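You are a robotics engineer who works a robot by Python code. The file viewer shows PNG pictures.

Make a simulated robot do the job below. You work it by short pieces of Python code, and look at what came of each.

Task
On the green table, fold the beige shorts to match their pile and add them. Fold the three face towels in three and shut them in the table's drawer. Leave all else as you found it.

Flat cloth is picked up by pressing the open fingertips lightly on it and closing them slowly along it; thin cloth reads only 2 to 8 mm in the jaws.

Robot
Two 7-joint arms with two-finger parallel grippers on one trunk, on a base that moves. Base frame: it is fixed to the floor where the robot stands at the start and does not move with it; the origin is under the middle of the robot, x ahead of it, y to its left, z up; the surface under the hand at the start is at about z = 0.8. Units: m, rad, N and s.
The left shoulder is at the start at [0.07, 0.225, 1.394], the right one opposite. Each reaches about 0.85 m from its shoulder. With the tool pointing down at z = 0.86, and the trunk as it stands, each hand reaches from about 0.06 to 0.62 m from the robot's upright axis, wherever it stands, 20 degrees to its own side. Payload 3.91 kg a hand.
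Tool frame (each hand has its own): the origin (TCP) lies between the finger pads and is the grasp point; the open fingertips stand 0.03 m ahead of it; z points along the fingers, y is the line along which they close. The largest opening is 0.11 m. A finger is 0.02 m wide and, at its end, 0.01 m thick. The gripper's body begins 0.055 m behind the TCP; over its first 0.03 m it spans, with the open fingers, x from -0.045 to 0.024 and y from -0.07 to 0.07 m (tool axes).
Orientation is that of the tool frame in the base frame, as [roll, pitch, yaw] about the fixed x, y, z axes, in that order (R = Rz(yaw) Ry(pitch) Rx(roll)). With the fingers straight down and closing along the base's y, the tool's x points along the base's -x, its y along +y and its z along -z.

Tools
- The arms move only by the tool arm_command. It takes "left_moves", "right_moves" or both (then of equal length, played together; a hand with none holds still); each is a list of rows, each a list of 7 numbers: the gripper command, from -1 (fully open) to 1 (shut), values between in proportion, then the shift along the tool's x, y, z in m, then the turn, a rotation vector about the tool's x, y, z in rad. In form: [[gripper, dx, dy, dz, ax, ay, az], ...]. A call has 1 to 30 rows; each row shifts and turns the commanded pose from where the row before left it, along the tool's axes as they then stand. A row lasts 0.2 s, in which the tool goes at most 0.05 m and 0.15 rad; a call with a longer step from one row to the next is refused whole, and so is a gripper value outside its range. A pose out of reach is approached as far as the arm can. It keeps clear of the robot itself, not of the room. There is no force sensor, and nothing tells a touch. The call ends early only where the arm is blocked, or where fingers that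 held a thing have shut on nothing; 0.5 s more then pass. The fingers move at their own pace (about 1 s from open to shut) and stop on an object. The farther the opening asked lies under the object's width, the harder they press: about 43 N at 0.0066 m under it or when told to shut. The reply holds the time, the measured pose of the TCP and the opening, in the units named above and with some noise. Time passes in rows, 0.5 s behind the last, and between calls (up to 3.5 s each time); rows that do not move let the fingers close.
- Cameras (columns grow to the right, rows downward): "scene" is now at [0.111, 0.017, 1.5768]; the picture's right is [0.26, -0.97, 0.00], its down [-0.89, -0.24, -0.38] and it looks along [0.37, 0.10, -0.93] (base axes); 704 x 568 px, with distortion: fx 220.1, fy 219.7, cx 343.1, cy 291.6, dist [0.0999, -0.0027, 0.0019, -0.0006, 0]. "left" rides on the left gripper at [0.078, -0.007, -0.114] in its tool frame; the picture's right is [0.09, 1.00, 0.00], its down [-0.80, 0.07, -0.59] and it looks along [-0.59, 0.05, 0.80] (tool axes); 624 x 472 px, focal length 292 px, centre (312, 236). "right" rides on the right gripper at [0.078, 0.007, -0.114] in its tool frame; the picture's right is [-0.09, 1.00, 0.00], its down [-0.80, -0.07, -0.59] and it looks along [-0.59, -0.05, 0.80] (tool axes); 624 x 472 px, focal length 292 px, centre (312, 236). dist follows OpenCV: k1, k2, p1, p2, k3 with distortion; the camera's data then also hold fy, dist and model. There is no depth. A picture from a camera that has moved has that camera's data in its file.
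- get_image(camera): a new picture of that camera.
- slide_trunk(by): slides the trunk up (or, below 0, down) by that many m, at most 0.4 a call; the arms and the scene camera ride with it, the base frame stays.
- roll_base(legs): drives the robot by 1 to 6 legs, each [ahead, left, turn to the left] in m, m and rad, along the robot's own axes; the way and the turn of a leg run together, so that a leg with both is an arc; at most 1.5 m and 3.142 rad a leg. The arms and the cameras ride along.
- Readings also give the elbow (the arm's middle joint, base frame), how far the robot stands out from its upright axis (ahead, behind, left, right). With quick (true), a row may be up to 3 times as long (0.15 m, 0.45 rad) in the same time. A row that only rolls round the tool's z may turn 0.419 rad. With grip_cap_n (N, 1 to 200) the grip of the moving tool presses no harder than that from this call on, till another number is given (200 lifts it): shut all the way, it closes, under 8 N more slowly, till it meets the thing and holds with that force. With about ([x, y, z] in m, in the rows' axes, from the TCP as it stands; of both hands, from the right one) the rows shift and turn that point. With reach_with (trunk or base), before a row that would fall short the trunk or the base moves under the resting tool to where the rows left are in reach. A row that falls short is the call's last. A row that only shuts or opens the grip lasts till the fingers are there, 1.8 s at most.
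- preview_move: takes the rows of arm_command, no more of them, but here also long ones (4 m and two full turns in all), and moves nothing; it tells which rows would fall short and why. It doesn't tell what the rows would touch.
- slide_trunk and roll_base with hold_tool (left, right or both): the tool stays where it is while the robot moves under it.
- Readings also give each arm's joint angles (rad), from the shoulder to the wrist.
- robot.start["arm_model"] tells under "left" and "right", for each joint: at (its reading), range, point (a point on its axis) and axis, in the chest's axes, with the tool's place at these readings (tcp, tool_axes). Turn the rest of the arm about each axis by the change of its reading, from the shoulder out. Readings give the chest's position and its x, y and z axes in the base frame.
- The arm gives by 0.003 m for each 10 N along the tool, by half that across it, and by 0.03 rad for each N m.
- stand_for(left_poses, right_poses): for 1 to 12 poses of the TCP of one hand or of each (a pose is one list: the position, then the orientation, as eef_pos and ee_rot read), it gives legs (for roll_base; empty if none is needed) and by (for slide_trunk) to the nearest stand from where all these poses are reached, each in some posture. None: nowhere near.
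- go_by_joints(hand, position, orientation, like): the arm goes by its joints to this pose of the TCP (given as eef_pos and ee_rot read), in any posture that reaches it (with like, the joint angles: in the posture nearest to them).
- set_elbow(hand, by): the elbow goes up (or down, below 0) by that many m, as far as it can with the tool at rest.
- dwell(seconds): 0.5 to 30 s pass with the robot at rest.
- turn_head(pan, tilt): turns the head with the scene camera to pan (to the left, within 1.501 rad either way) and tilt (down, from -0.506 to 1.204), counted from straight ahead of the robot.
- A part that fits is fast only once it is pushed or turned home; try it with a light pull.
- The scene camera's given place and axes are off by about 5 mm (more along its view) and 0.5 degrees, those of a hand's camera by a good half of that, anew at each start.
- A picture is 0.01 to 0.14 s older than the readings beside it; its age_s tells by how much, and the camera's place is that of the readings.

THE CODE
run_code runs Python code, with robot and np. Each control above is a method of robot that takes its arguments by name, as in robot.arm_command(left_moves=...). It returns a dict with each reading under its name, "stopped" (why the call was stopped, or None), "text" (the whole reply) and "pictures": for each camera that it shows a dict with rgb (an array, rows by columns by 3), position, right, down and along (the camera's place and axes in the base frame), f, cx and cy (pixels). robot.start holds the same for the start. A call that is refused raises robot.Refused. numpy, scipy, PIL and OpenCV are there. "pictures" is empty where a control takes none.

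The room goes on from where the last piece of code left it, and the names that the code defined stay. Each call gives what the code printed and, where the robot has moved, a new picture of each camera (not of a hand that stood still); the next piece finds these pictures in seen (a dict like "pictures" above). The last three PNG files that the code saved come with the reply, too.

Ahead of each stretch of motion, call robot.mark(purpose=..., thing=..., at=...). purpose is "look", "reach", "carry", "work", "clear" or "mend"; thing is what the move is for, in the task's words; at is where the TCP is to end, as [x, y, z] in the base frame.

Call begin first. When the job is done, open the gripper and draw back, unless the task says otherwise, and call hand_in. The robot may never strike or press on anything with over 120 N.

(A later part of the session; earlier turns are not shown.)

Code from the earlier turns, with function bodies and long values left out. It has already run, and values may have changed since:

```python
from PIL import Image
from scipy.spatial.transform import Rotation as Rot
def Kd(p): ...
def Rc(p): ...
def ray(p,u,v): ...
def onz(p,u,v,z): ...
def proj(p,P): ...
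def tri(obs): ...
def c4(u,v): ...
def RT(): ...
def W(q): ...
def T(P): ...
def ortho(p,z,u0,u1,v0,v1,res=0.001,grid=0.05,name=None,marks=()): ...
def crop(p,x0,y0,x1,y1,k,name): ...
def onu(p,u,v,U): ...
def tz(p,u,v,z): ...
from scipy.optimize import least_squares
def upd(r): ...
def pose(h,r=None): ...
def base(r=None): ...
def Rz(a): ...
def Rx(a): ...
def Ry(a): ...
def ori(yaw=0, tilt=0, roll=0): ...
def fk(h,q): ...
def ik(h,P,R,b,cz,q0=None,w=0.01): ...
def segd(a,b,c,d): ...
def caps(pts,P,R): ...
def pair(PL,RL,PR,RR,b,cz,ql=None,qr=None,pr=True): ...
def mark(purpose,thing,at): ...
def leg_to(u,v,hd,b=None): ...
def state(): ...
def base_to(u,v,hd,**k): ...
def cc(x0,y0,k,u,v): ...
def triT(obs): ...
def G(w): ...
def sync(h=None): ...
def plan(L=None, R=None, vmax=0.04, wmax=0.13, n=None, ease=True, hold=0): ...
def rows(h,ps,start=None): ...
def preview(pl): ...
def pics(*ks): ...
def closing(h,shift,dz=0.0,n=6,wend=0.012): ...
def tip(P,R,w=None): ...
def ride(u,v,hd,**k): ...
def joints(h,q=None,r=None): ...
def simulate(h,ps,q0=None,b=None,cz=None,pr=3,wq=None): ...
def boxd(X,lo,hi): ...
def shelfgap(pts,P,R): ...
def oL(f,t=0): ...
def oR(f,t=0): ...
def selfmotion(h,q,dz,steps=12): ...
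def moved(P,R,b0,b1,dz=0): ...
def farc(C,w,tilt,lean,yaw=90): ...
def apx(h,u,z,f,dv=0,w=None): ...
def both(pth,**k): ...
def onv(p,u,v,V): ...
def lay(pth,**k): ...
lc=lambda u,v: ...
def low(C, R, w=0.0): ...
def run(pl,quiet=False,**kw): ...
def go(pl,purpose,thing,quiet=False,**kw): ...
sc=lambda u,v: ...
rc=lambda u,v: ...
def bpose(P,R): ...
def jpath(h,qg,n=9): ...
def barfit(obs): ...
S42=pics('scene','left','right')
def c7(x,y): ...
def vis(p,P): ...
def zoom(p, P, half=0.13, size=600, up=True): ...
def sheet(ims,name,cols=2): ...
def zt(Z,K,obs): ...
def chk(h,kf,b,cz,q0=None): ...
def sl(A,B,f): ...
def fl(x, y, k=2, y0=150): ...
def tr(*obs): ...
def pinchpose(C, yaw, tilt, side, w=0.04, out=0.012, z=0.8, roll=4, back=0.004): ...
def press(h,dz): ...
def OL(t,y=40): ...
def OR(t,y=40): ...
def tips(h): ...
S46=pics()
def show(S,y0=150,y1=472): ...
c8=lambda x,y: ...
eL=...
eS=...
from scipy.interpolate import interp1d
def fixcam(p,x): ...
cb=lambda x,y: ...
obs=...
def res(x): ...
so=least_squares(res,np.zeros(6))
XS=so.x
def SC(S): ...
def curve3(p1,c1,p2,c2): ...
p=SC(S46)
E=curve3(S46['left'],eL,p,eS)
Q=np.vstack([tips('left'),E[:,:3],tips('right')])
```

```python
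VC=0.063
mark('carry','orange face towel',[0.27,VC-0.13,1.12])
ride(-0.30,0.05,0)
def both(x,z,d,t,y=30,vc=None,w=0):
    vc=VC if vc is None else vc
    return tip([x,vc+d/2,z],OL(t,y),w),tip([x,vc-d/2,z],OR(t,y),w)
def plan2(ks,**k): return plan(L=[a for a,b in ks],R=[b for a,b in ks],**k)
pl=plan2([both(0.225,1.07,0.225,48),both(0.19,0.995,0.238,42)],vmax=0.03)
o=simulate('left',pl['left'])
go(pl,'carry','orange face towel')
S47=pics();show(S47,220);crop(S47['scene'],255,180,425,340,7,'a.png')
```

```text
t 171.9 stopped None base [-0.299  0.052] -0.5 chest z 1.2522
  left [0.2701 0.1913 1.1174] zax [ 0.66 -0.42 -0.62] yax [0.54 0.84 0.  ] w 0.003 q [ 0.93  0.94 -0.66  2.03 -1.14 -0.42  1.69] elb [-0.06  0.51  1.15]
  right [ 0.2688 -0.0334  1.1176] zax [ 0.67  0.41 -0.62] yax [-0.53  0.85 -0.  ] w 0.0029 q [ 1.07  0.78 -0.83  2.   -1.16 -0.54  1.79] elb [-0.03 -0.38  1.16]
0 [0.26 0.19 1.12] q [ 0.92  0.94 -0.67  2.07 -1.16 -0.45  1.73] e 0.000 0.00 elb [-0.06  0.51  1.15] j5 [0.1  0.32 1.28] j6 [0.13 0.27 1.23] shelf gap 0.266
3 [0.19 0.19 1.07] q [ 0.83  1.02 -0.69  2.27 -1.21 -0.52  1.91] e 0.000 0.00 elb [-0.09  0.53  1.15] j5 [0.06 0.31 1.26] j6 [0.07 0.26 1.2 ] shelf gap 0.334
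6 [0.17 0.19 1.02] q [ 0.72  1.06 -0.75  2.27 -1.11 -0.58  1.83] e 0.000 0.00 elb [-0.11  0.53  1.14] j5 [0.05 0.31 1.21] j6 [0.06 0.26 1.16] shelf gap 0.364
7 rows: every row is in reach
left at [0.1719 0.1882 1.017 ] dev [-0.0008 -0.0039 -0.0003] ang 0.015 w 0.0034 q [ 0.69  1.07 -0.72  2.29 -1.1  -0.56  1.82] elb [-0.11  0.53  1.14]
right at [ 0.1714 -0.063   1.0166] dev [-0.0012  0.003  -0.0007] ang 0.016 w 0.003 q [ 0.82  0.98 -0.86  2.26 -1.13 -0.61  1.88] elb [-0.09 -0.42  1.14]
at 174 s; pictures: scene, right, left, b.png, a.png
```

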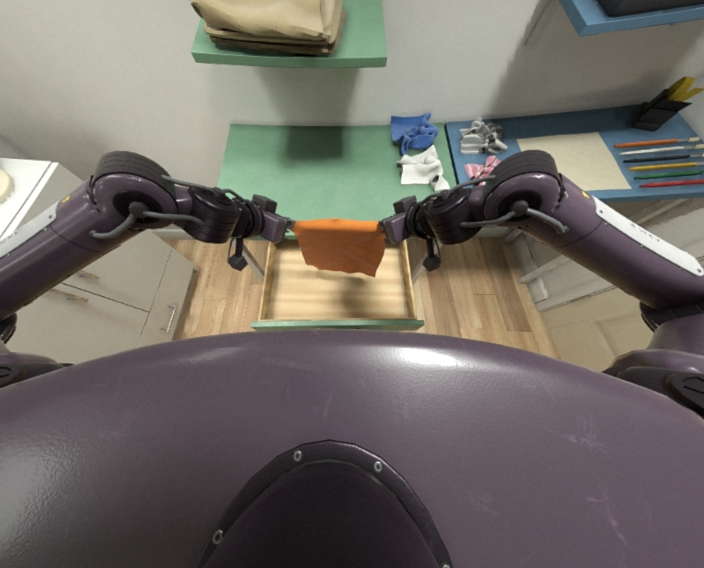

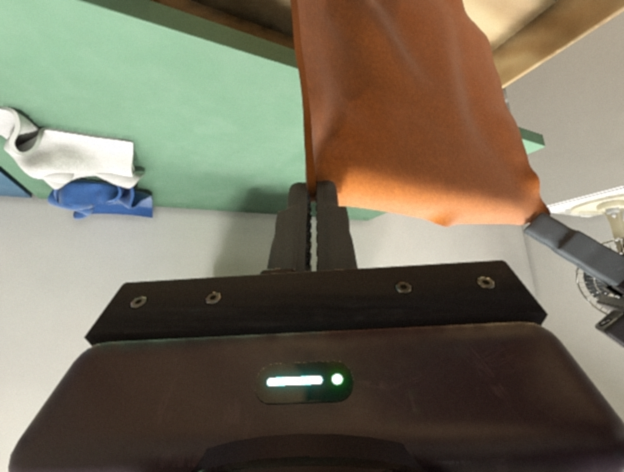

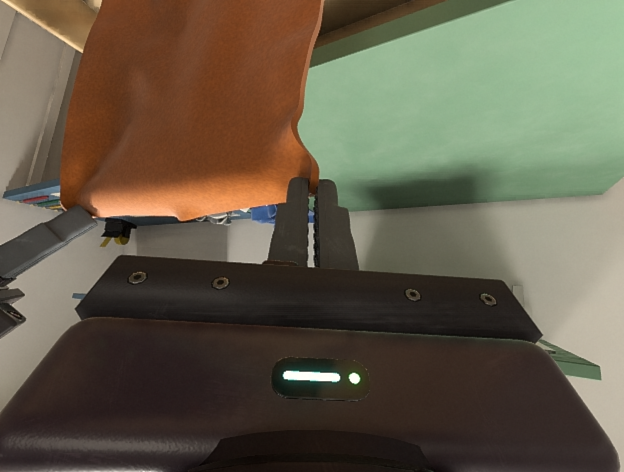

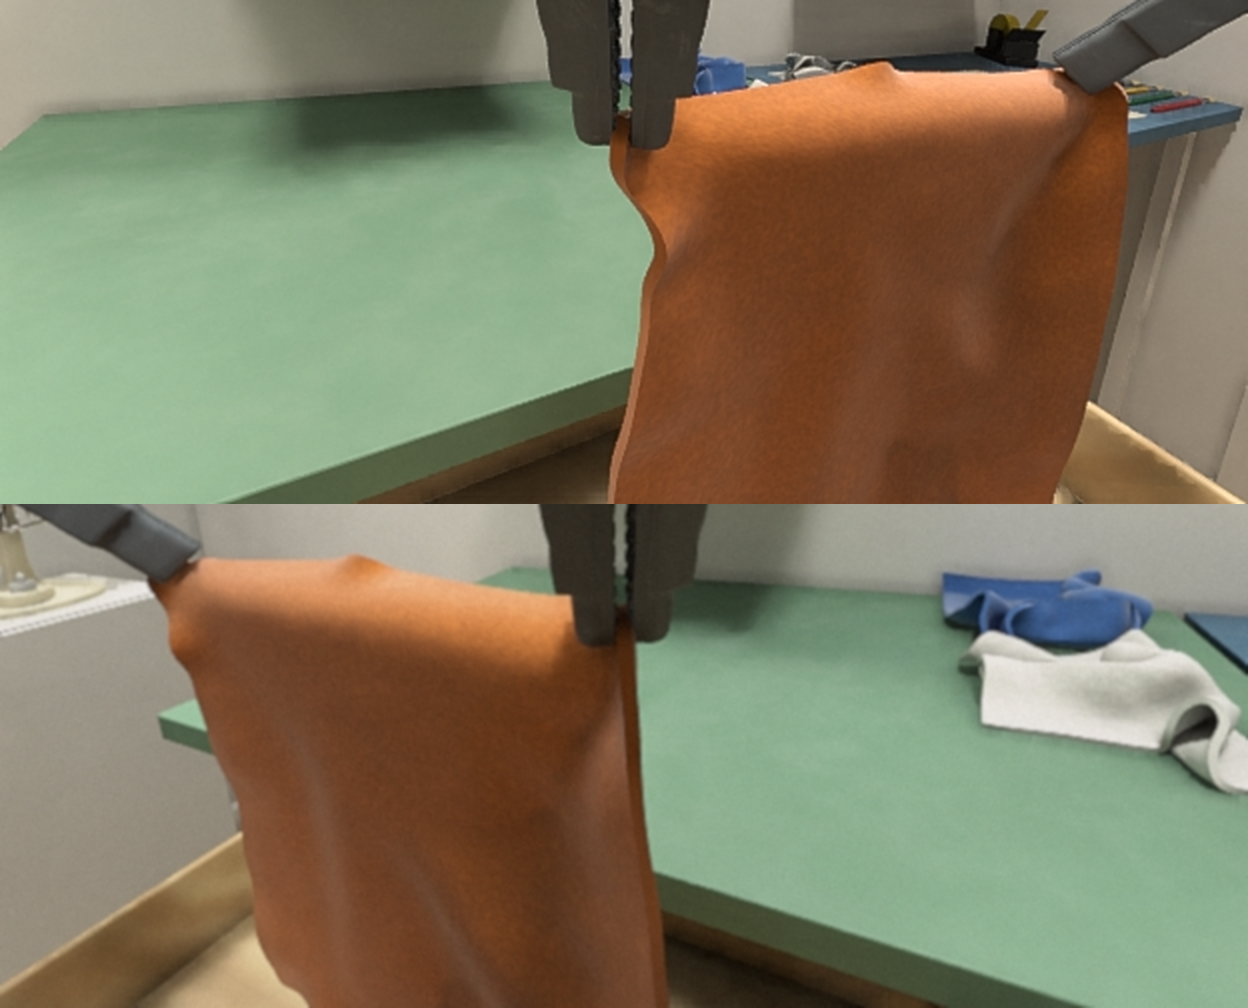

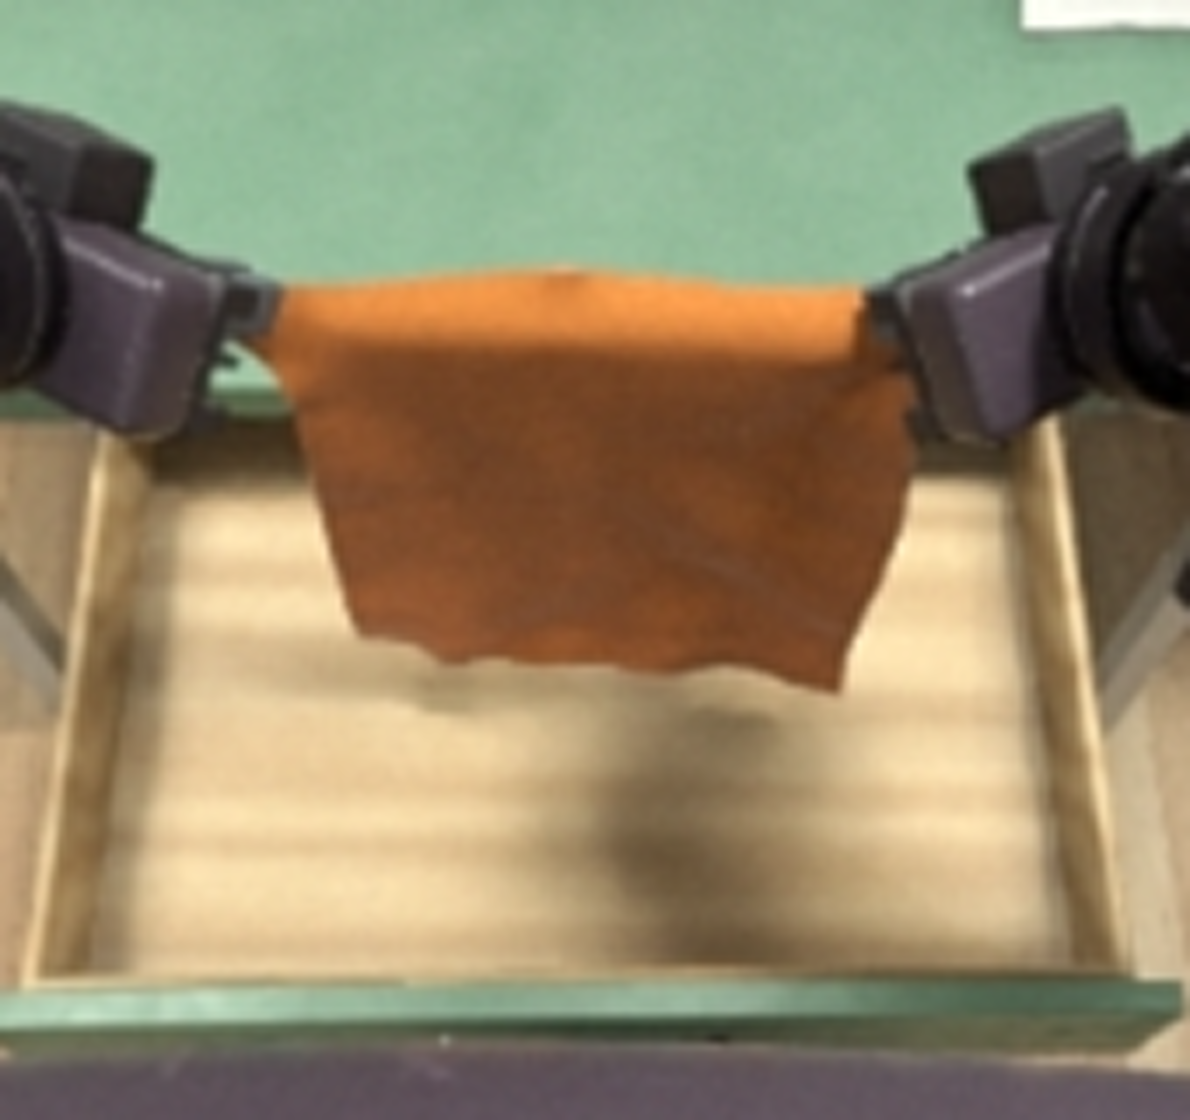

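```python
p=SC(S47);c7=lambda x,y:cc(255,180,7,x,y)
print(tips('left'),tips('right'))
for z in (0.76,0.77):
    print('rim',z,[tz(p,*c7(*a),z).round(3) for a in [(107,450),(42,965),(1042,430),(1115,960),(600,972)]])
for z in (0.69,0.70,0.71):
    print('floor',z,[tz(p,*c7(*a),z).round(3) for a in [(148,490),(92,960),(1015,480),(1075,950)]])
print('table edge',[tz(p,*c7(*a),0.8).round(3) for a in [(20,388),(250,388),(1120,375)]])
for U in (0.16,0.175,0.19):
    print(U,[onu(p,*c7(*a),U).round(3) for a in [(357,633),(450,663),(600,665),(740,668),(840,693)]])
print('shadow',[tz(p,*c7(*a),0.7).round(3) for a in [(300,680),(450,705),(720,725)]])
```

```text
[0.1891 0.1777 0.9948] [ 0.1886 -0.0525  0.9944]
rim 0.76 [array([0.288, 0.318, 0.76 ]), array([0.007, 0.313, 0.76 ]), array([ 0.3  , -0.178,  0.76 ]), array([ 0.009, -0.182,  0.76 ]), array([0.003, 0.056, 0.76 ])]
rim 0.77 [array([0.281, 0.314, 0.77 ]), array([0.005, 0.309, 0.77 ]), array([ 0.293, -0.175,  0.77 ]), array([ 0.007, -0.179,  0.77 ]), array([0.   , 0.055, 0.77 ])]
floor 0.69 [array([0.308, 0.319, 0.69 ]), array([0.029, 0.315, 0.69 ]), array([ 0.315, -0.181,  0.69 ]), array([ 0.034, -0.186,  0.69 ])]
floor 0.7 [array([0.302, 0.315, 0.7  ]), array([0.026, 0.312, 0.7  ]), array([ 0.308, -0.178,  0.7  ]), array([ 0.031, -0.183,  0.7  ])]
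floor 0.71 [array([0.296, 0.312, 0.71 ]), array([0.023, 0.308, 0.71 ]), array([ 0.302, -0.175,  0.71 ]), array([ 0.028, -0.18 ,  0.71 ])]
table edge [array([0.297, 0.349, 0.8  ]), array([0.299, 0.235, 0.8  ]), array([ 0.305, -0.207,  0.8  ])]
0.16 [array([0.16 , 0.173, 0.799]), array([0.16 , 0.132, 0.766]), array([0.16 , 0.057, 0.764]), array([ 0.16 , -0.014,  0.761]), array([ 0.16 , -0.068,  0.731])]
0.175 [array([0.175, 0.178, 0.77 ]), array([0.175, 0.135, 0.736]), array([0.175, 0.057, 0.734]), array([ 0.175, -0.016,  0.73 ]), array([ 0.175, -0.073,  0.699])]
0.19 [array([0.19 , 0.184, 0.741]), array([0.19 , 0.139, 0.706]), array([0.19 , 0.058, 0.703]), array([ 0.19 , -0.019,  0.699]), array([ 0.19 , -0.078,  0.667])]
shadow [array([0.182, 0.221, 0.7  ]), array([0.168, 0.139, 0.7  ]), array([ 0.156, -0.007,  0.7  ])]
at 174 s; pictures: none, as the robot has not moved
```

```python
D=0.222
pl=plan2([both(0.20,0.968,D,42),both(0.255,0.943,D,42),both(0.30,0.885,D,40)],vmax=0.025)
go(pl,'work','orange face towel')
S48=pics();show(S48,220);crop(S48['scene'],255,180,425,340,7,'a.png')
```

```text
8 rows: every row is in reach
left at [0.2834 0.1832 0.9079] dev [ 0.0001 -0.0005 -0.0001] ang 0.005 w 0.0029 q [ 0.69  0.8  -0.89  1.74 -0.8  -0.56  1.33] elb [-0.07  0.48  1.09]
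right at [ 0.2827 -0.0575  0.9076] dev [-0.0006  0.0001 -0.0004] ang 0.009 w 0.0029 q [ 0.78  0.75 -1.02  1.72 -0.77 -0.58  1.38] elb [-0.06 -0.37  1.1 ]
at 178 s; pictures: scene, right, left, b.png, a.png
```

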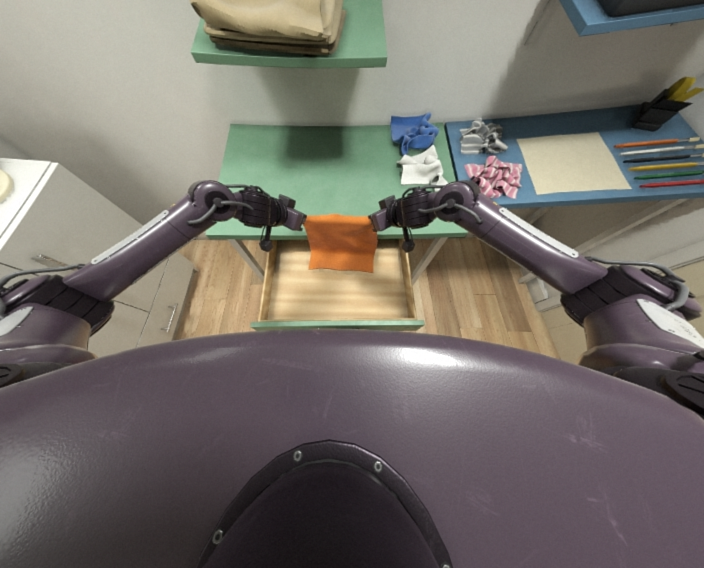

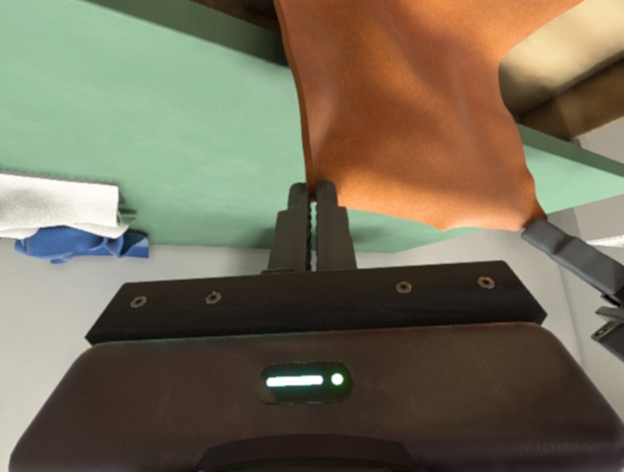

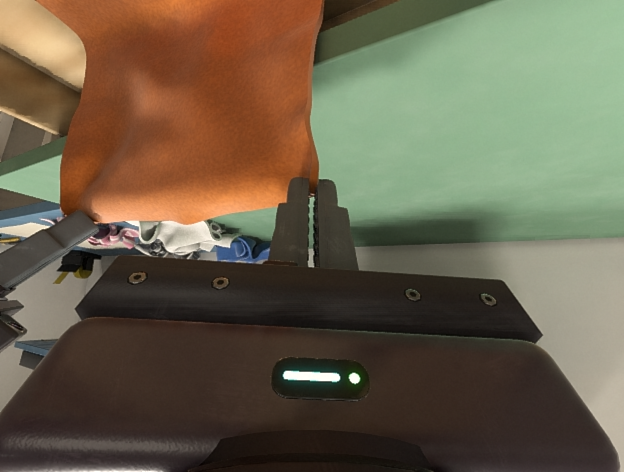

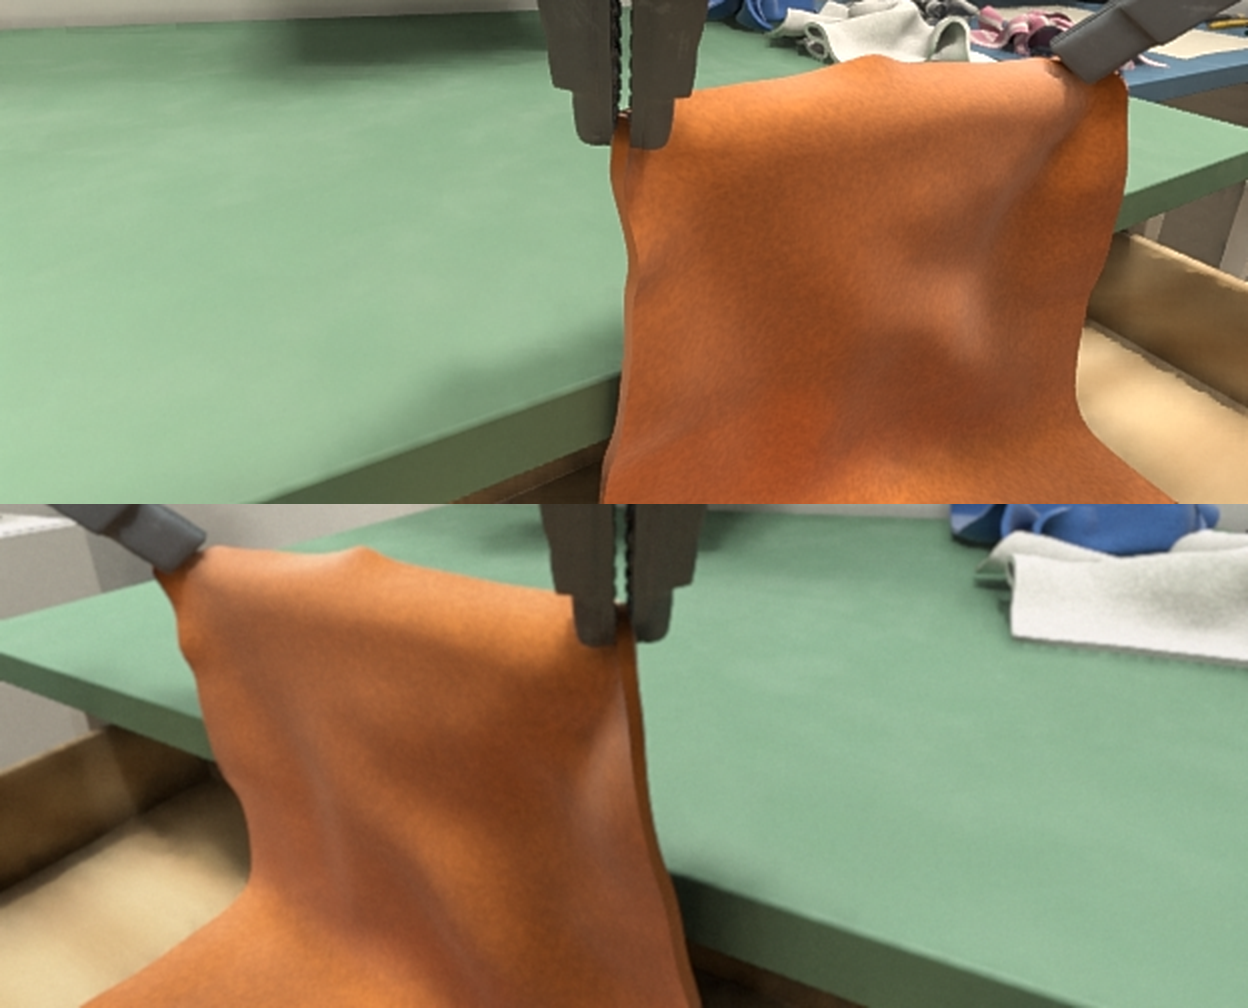

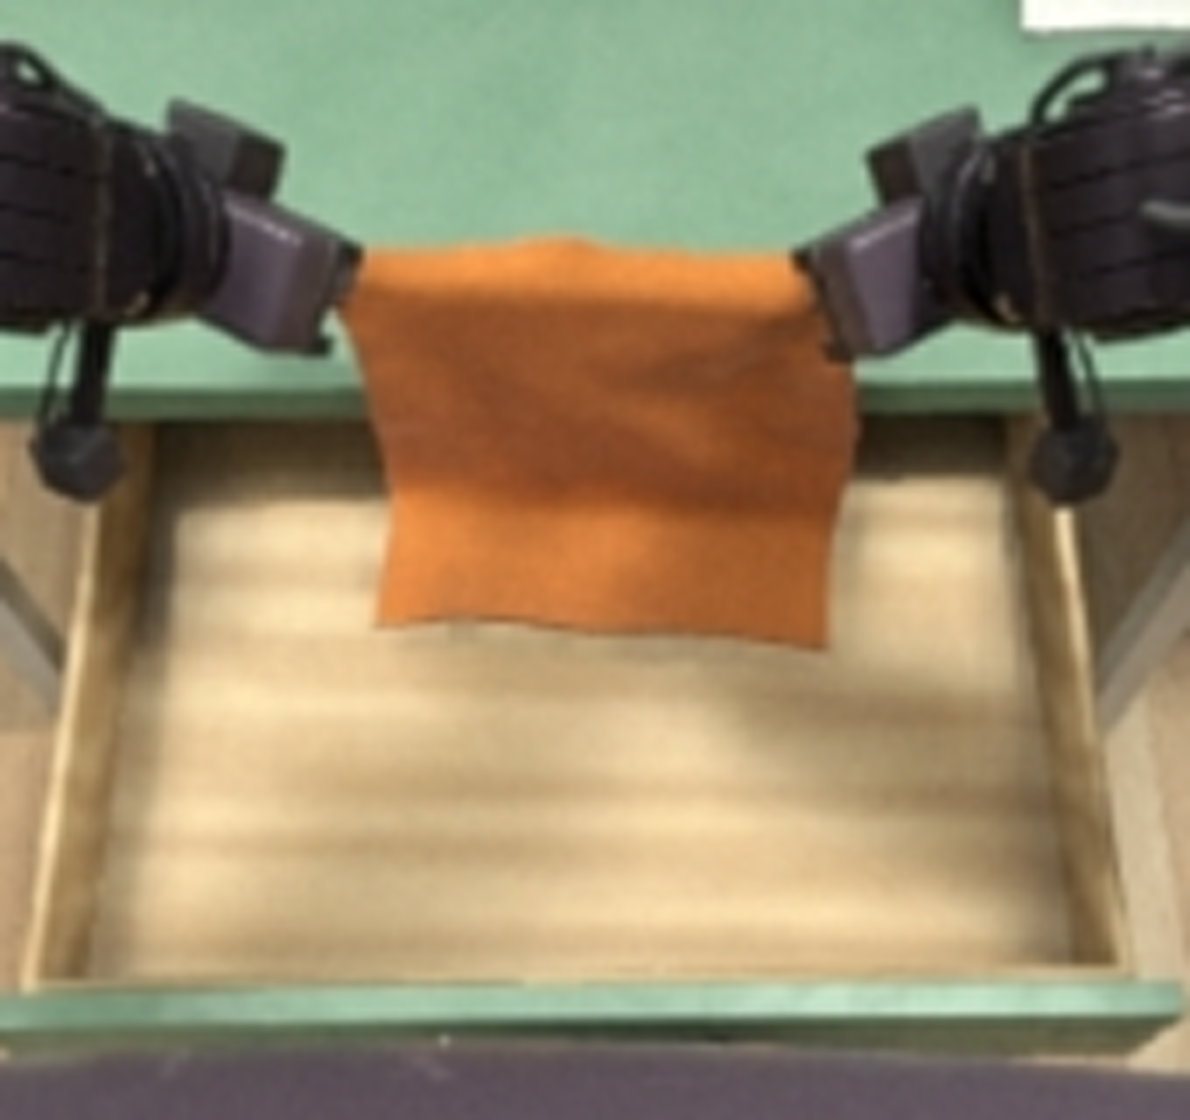

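```python
p=SC(S48)
print('near edge',[tz(p,*c7(*a),0.704).round(3) for a in [(378,627),(480,617),(600,630),(720,632),(828,650)]])
print('bend',[tz(p,*c7(*a),0.708).round(3) for a in [(395,510),(600,505),(835,520)]])
def plen(Q): return np.linalg.norm(np.diff(np.array(Q),axis=0),axis=1).sum()
eR=[fl(x,y,2,220) for x,y in [(1120,80),(1128,110),(1126,180),(1108,250),(1088,305),(1078,380),(1082,420),(1110,450),(1178,503)]]
sR=[c7(*a) for a in [(835,300),(855,360),(857,420),(845,480),(835,520),(828,580),(828,650)]]
E=curve3(S48['left'],eR,p,sR);print(E.round(3))
eL=[fl(x,y-504,2,220) for x,y in [(157,572),(178,612),(186,655),(205,720),(225,775),(247,820),(252,870),(235,900),(160,955),(85,1005)]]
sL=[c7(*a) for a in [(338,300),(360,360),(378,430),(392,490),(393,530),(378,627)]]
E2=curve3(S48['right'],eL,p,sL);print(E2.round(3))
print([onv(S48['left'],*a,-0.066).round(3) for a in eR]);print([onv(S48['right'],*a,0.182).round(3) for a in eL])
```

```text
near edge [array([0.213, 0.18 , 0.704]), array([0.22 , 0.124, 0.704]), array([0.212, 0.058, 0.704]), array([ 0.21 , -0.008,  0.704]), array([ 0.199, -0.067,  0.704])]
bend [array([0.285, 0.174, 0.708]), array([0.289, 0.058, 0.708]), array([ 0.279, -0.074,  0.708])]
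[[ 0.282 -0.055  0.878  0.   ]
 [ 0.279 -0.06   0.866  0.   ]
 [ 0.276 -0.068  0.832  0.   ]
 [ 0.278 -0.073  0.795  0.   ]
 [ 0.28  -0.074  0.764  0.   ]
 [ 0.275 -0.073  0.724  0.   ]
 [ 0.27  -0.073  0.707  0.   ]
 [ 0.256 -0.071  0.703  0.   ]
 [ 0.23  -0.068  0.704  0.   ]]
[[0.29  0.175 0.881 0.002]
 [0.296 0.176 0.861 0.   ]
 [0.294 0.174 0.841 0.   ]
 [0.295 0.174 0.807 0.   ]
 [0.299 0.175 0.776 0.   ]
 [0.304 0.177 0.745 0.   ]
 [0.301 0.176 0.718 0.   ]
 [0.29  0.175 0.71  0.   ]
 [0.257 0.175 0.711 0.   ]
 [0.23  0.177 0.712 0.   ]]
[array([ 0.287, -0.066,  0.876]), array([ 0.281, -0.066,  0.864]), array([ 0.276, -0.066,  0.833]), array([ 0.275, -0.066,  0.798]), array([ 0.277, -0.066,  0.768]), array([ 0.273, -0.066,  0.729]), array([ 0.267, -0.066,  0.711]), array([ 0.255, -0.066,  0.707]), array([ 0.23 , -0.066,  0.705])]
[array([0.294, 0.182, 0.88 ]), array([0.298, 0.182, 0.859]), array([0.297, 0.182, 0.838]), array([0.299, 0.182, 0.804]), array([0.301, 0.182, 0.772]), array([0.306, 0.182, 0.742]), array([0.303, 0.182, 0.714]), array([0.293, 0.182, 0.705]), array([0.259, 0.182, 0.705]), array([0.232, 0.182, 0.708])]
at 178 s; pictures: none, as the robot has not moved
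```

```python
pl=plan2([both(0.291,0.873,D,40),both(0.25,0.843,D,38),both(0.207,0.802,D,36)],vmax=0.025)
go(pl,'work','orange face towel')
S49=pics();show(S49,220);crop(S49['scene'],255,180,425,340,7,'a.png')
```

```text
7 rows: every row is in reach
left at [0.1917 0.182  0.8264] dev [-0.     -0.0009  0.0001] ang 0.005 w 0.0029 q [ 0.47  0.89 -1.    1.88 -0.55 -0.65  1.24] elb [-0.12  0.5   1.08]
right at [ 0.1914 -0.0568  0.8255] dev [-0.0004  0.     -0.0008] ang 0.009 w 0.0029 q [ 0.6   0.85 -1.16  1.86 -0.52 -0.67  1.3 ] elb [-0.11 -0.39  1.08]
at 180 s; pictures: scene, right, left, b.png, a.png
```

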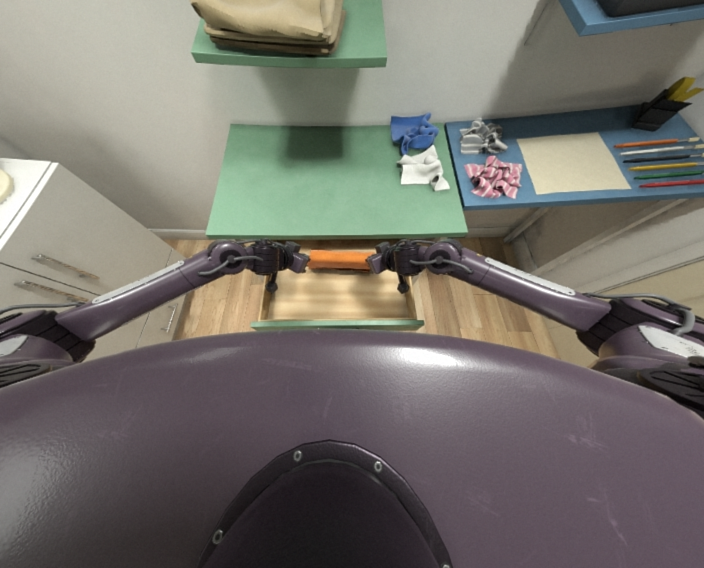

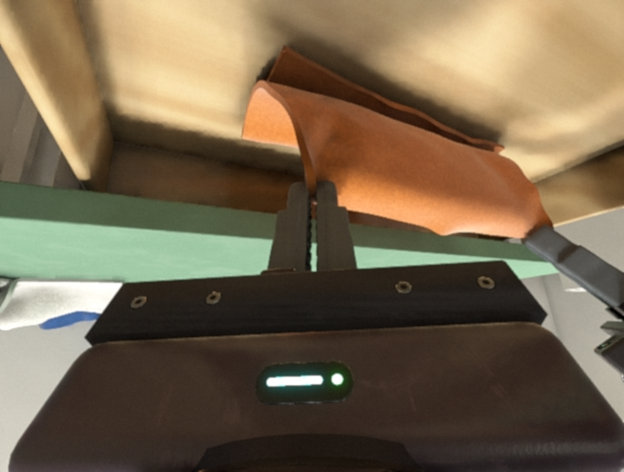

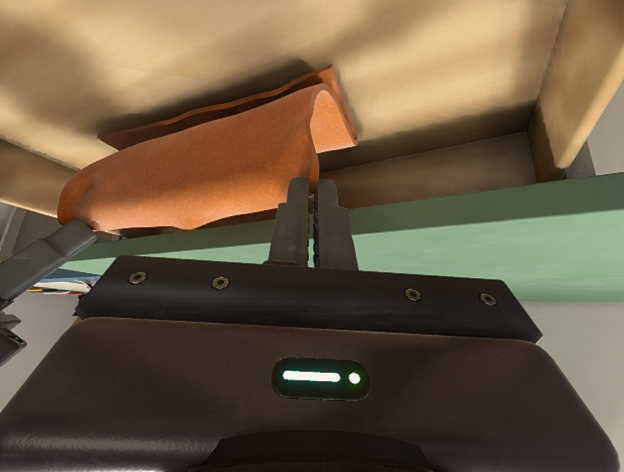

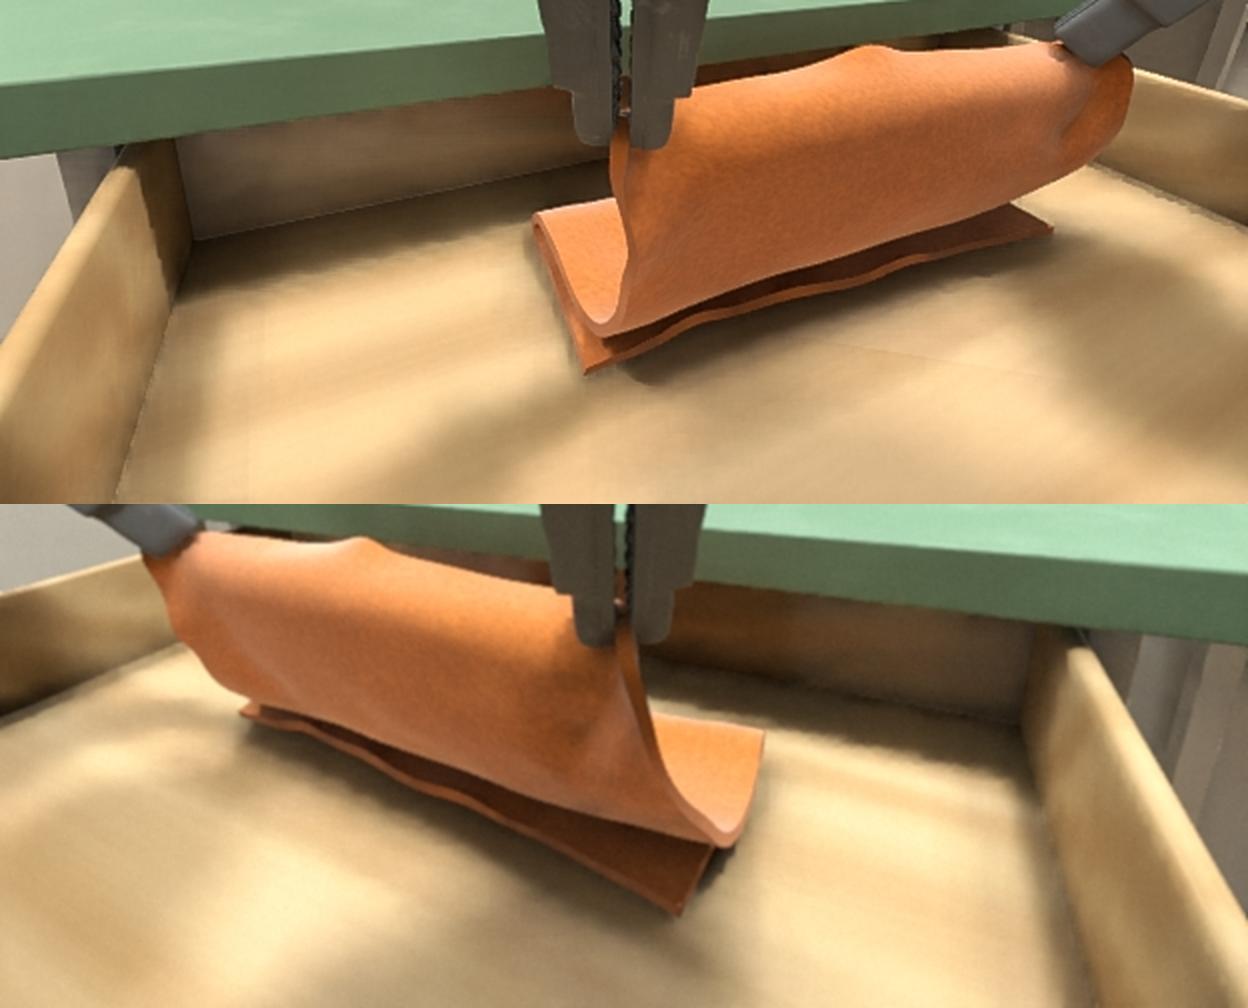

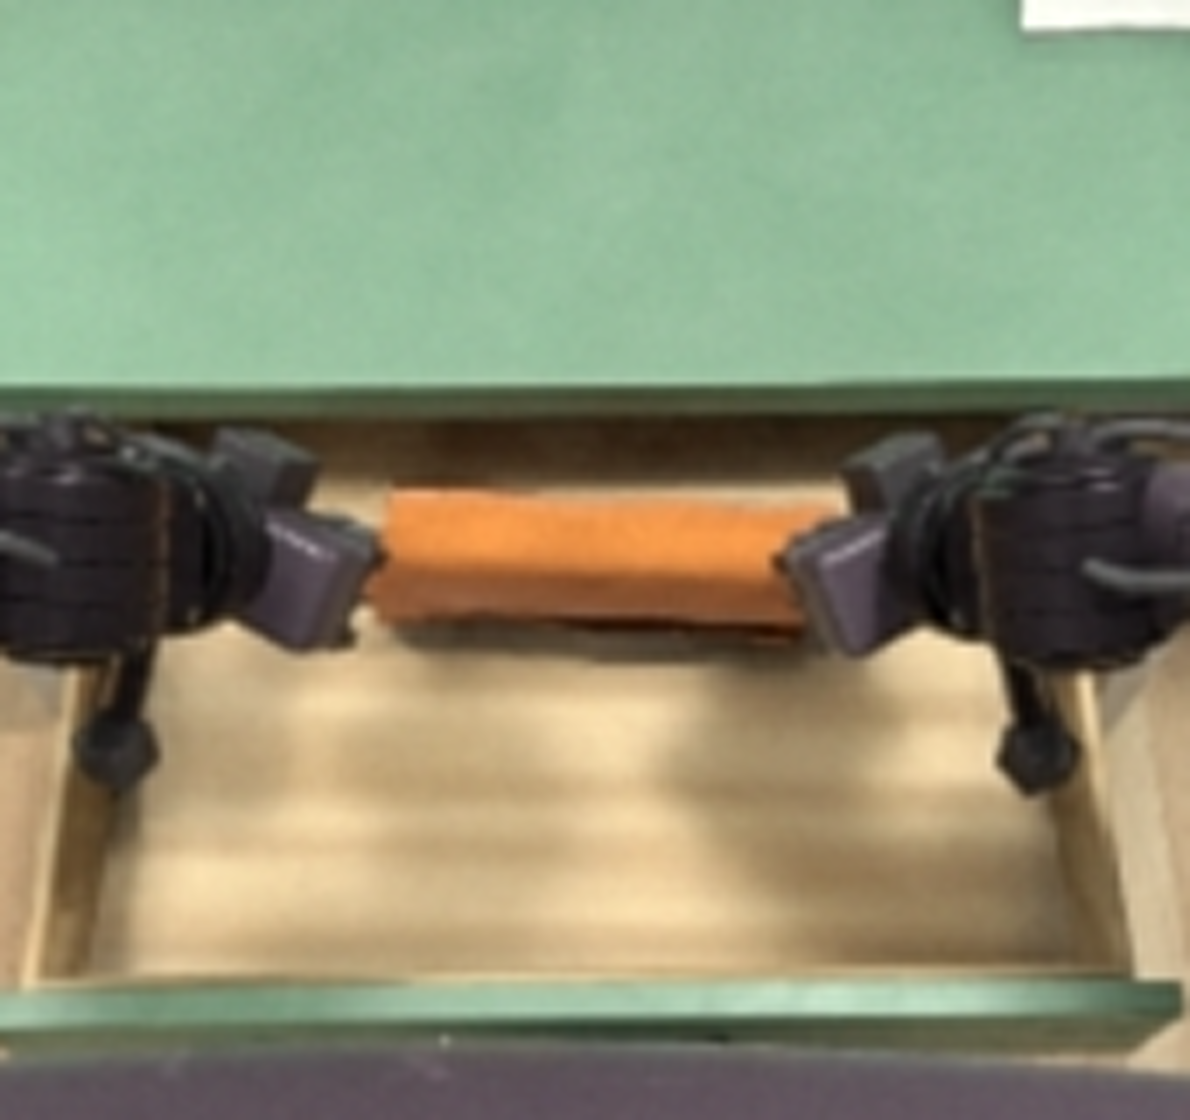

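```python
L_,R_=S49['left'],S49['right'];f2=lambda x,y:fl(x,y%504,2,220)
print('free L',tr((L_,*f2(586,372)),(R_,*f2(241,713))))
print('free R',tr((L_,*f2(1053,230)),(R_,*f2(681,912))))
for z in (0.712,0.72):
    print('apex L',tz(L_,*f2(534,217),z).round(3),'apex R',tz(R_,*f2(766,732),z).round(3))
    print('bend2 L',tz(L_,*f2(605,333),z).round(3),'R',tz(R_,*f2(728,846),z).round(3))
print('back wall',tz(L_,*f2(193,240),0.70).round(3),tz(R_,*f2(1020,722),0.70).round(3))
p=SC(S49);print([tz(p,*c7(*a),0.715).round(3) for a in [(390,490),(600,500),(840,505)]])
Image.fromarray(np.hstack([zoom(L_,[0.245,0.18,0.73],0.07)[0],zoom(R_,[0.245,-0.06,0.73],0.07)[0]])).save('a.png')
```

```text
free L (array([0.2166, 0.1782, 0.7055]), array([0.0025, 0.0025]))
free R (array([ 0.2017, -0.0645,  0.7045]), array([0.0021, 0.0021]))
apex L [0.292 0.172 0.712] apex R [ 0.293 -0.071  0.712]
bend2 L [0.22  0.169 0.712] R [ 0.227 -0.072  0.712]
apex L [0.282 0.175 0.72 ] apex R [ 0.282 -0.073  0.72 ]
bend2 L [0.213 0.173 0.72 ] R [ 0.22  -0.075  0.72 ]
back wall [0.348 0.308 0.7  ] [ 0.359 -0.172  0.7  ]
[array([0.294, 0.176, 0.715]), array([0.287, 0.058, 0.715]), array([ 0.283, -0.076,  0.715])]
at 180 s; pictures: a.png
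```

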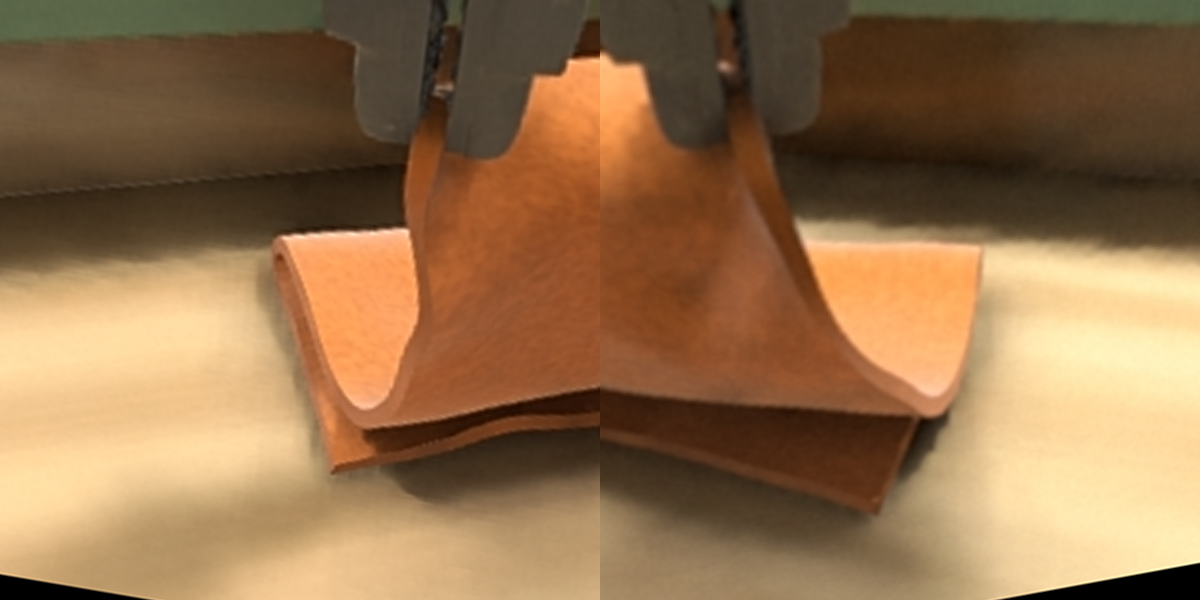

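```python
pl=plan2([both(0.222,0.788,D,36),both(0.253,0.757,D,36),both(0.276,0.728,D,36)],vmax=0.022)
go(pl,'work','orange face towel')
S50=pics();show(S50,220);crop(S50['scene'],255,180,425,340,7,'a.png')
```

```text
6 rows: every row is in reach
left at [0.2607 0.1814 0.7529] dev [-0.     -0.0014  0.0006] ang 0.004 w 0.0029 q [ 0.56  0.68 -1.07  1.44 -0.45 -0.48  1.06] elb [-0.09  0.45  1.05]
right at [ 0.2605 -0.0571  0.752 ] dev [-0.0002 -0.0003 -0.0003] ang 0.004 w 0.0029 q [ 0.64  0.63 -1.19  1.42 -0.42 -0.5   1.12] elb [-0.07 -0.34  1.05]
at 182 s; pictures: scene, right, left, b.png, a.png
```

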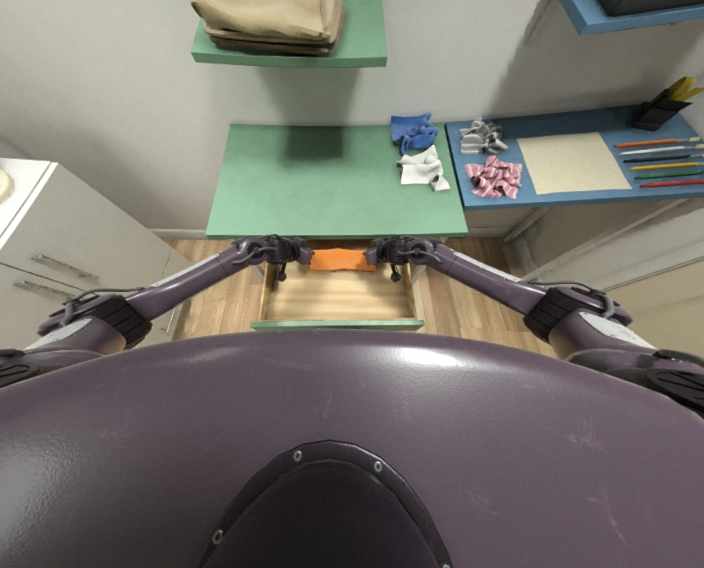

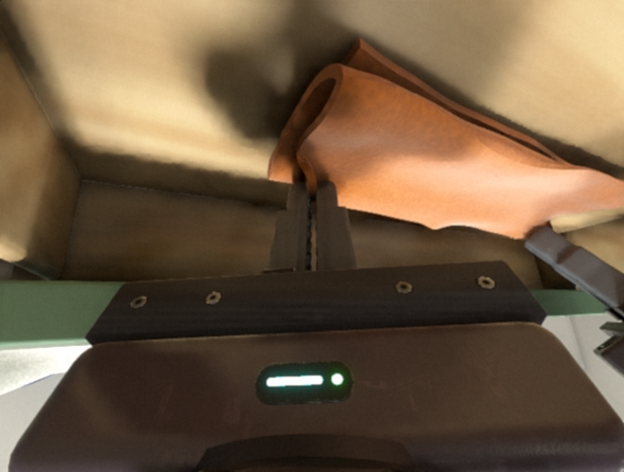

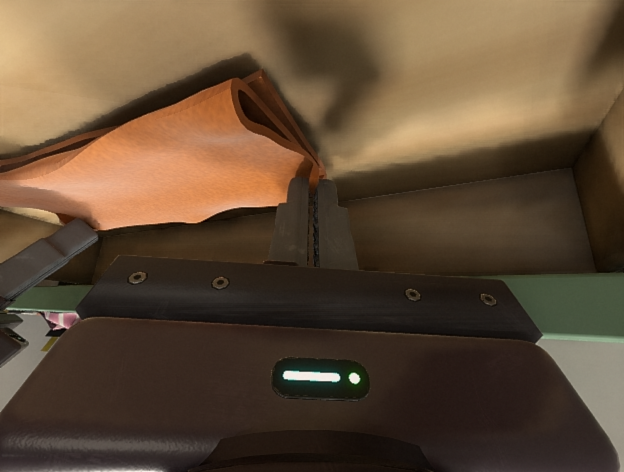

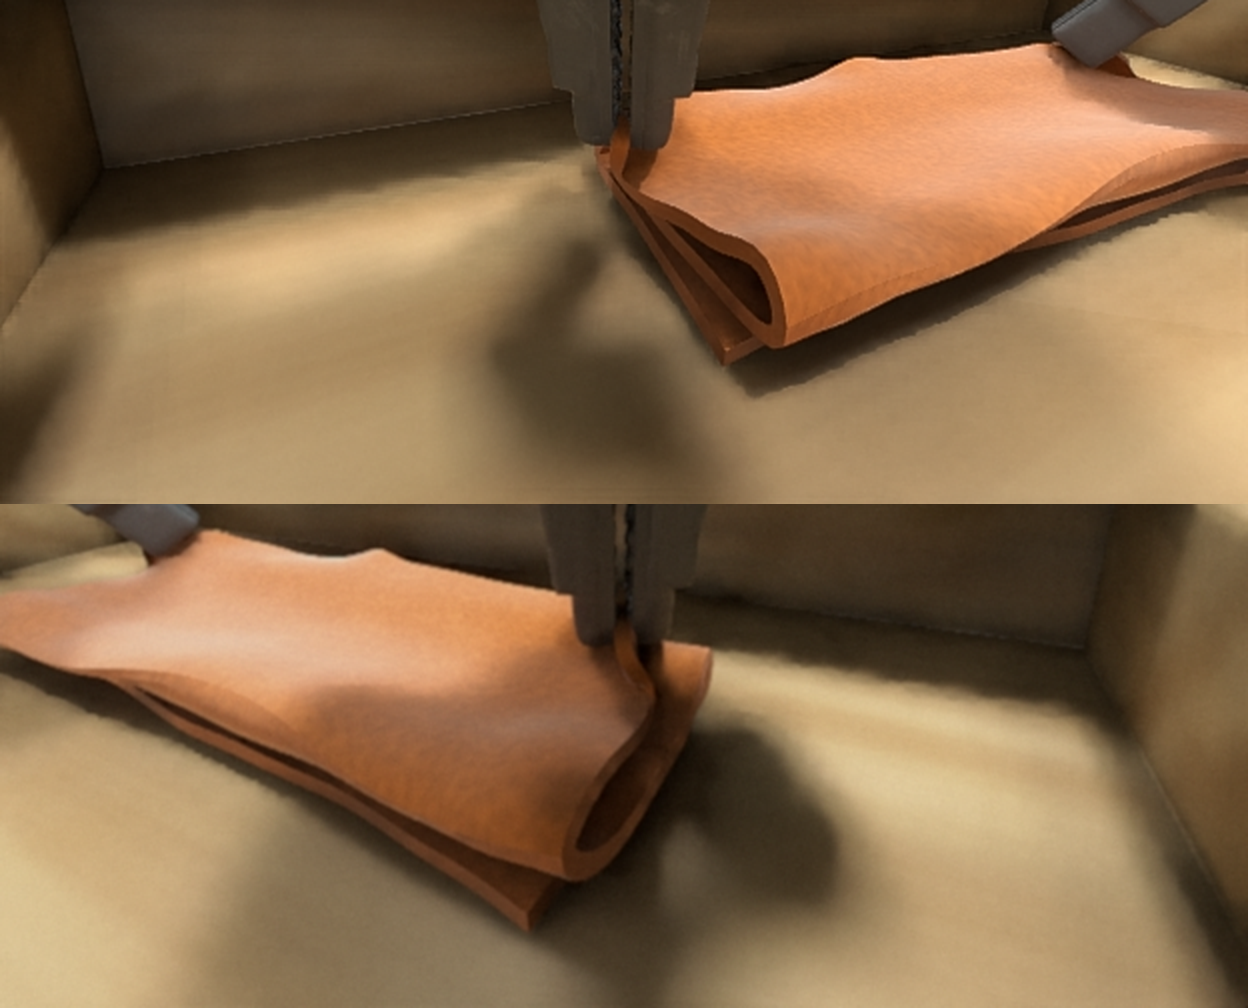

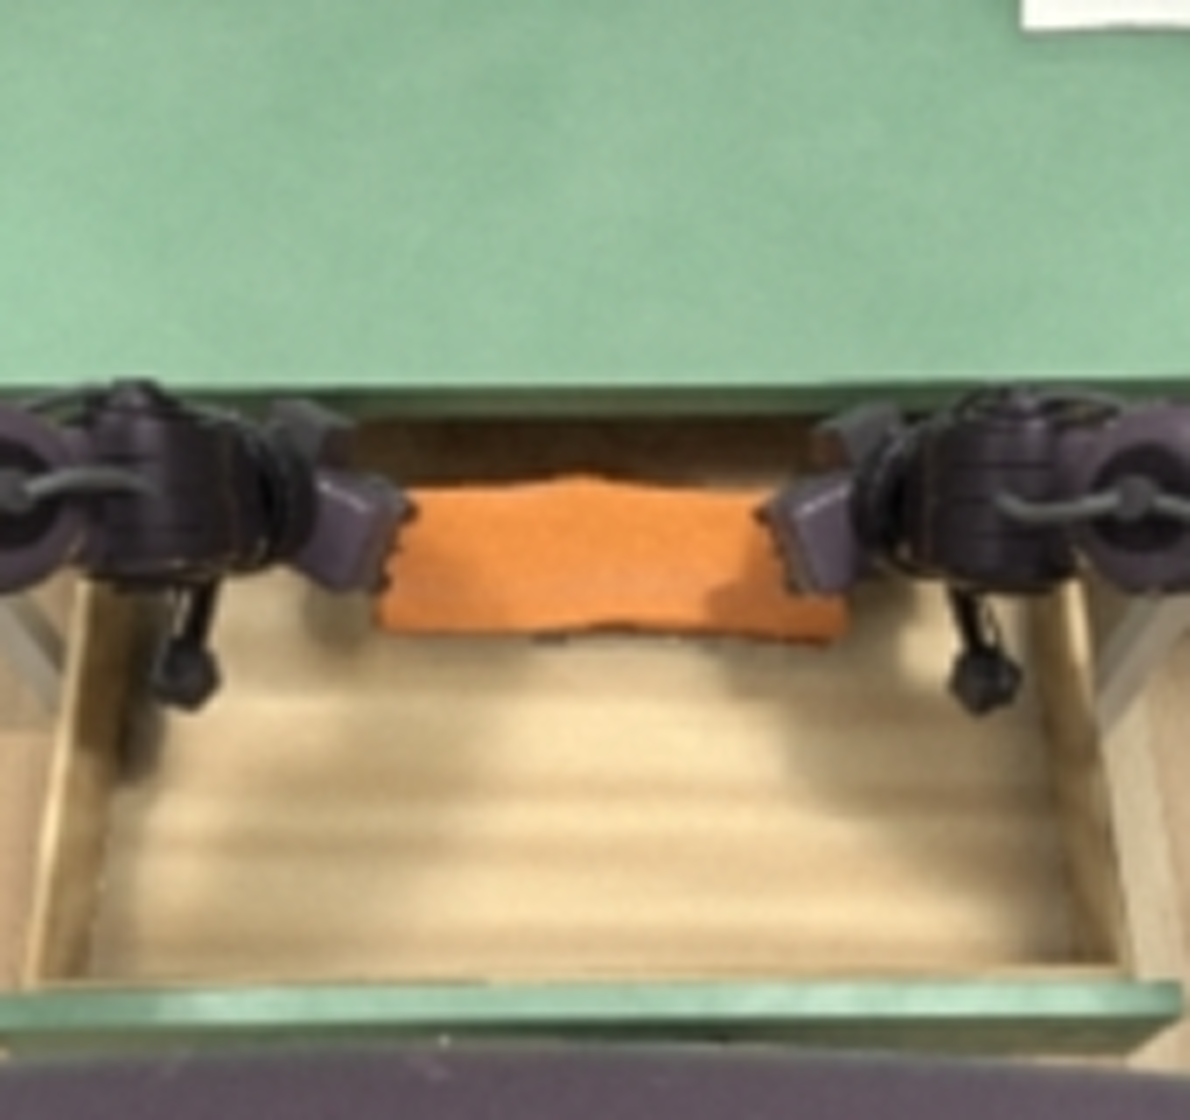

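```python
ks=[both(0.276,0.729,D+0.004,36,w=0.02),both(0.277,0.730,D+0.035,36,w=0.03),both(0.276,0.734,D+0.07,36,w=0.03),both(0.245,0.785,D+0.06,36,25,w=0.035),both(0.27,0.865,D+0.02,38,12,w=0.04)]
pl=plan2(ks,vmax=0.035)
pre=[both(0.276,0.728,D,36,w=0.02)]
pl={'left':[pre[0][0]]+pl['left'],'right':[pre[0][1]]+pl['right']}
for h in pl: pl[h]=[(P,R,max(w,0.02)) for P,R,w in pl[h]]
print([ (p[0].round(3).tolist(),round(p[2],3)) for p in pl['left']])
go(pl,'clear','orange face towel')
S51=pics();show(S51,220);crop(S51['scene'],255,180,425,340,7,'a.png')
```

```text
[([0.261, 0.183, 0.752], 0.02), ([0.262, 0.198, 0.754], 0.028), ([0.254, 0.217, 0.768], 0.031), ([0.234, 0.214, 0.794], 0.034), ([0.229, 0.208, 0.826], 0.036), ([0.235, 0.199, 0.857], 0.038), ([0.246, 0.191, 0.88], 0.039), ([0.252, 0.188, 0.889], 0.04)]
8 rows: every row is in reach
left at [0.252  0.1873 0.889 ] dev [ 0.     -0.0005  0.0004] ang 0.000 w 0.0398 q [ 0.57  0.76 -0.87  1.84 -0.76 -0.9   1.58] elb [-0.09  0.47  1.07]
right at [ 0.2523 -0.0623  0.8885] dev [ 0.0003 -0.0004 -0.0001] ang 0.004 w 0.041 q [ 0.68  0.71 -1.    1.81 -0.77 -0.91  1.64] elb [-0.07 -0.36  1.08]
at 185 s; pictures: scene, right, left, b.png, a.png
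```

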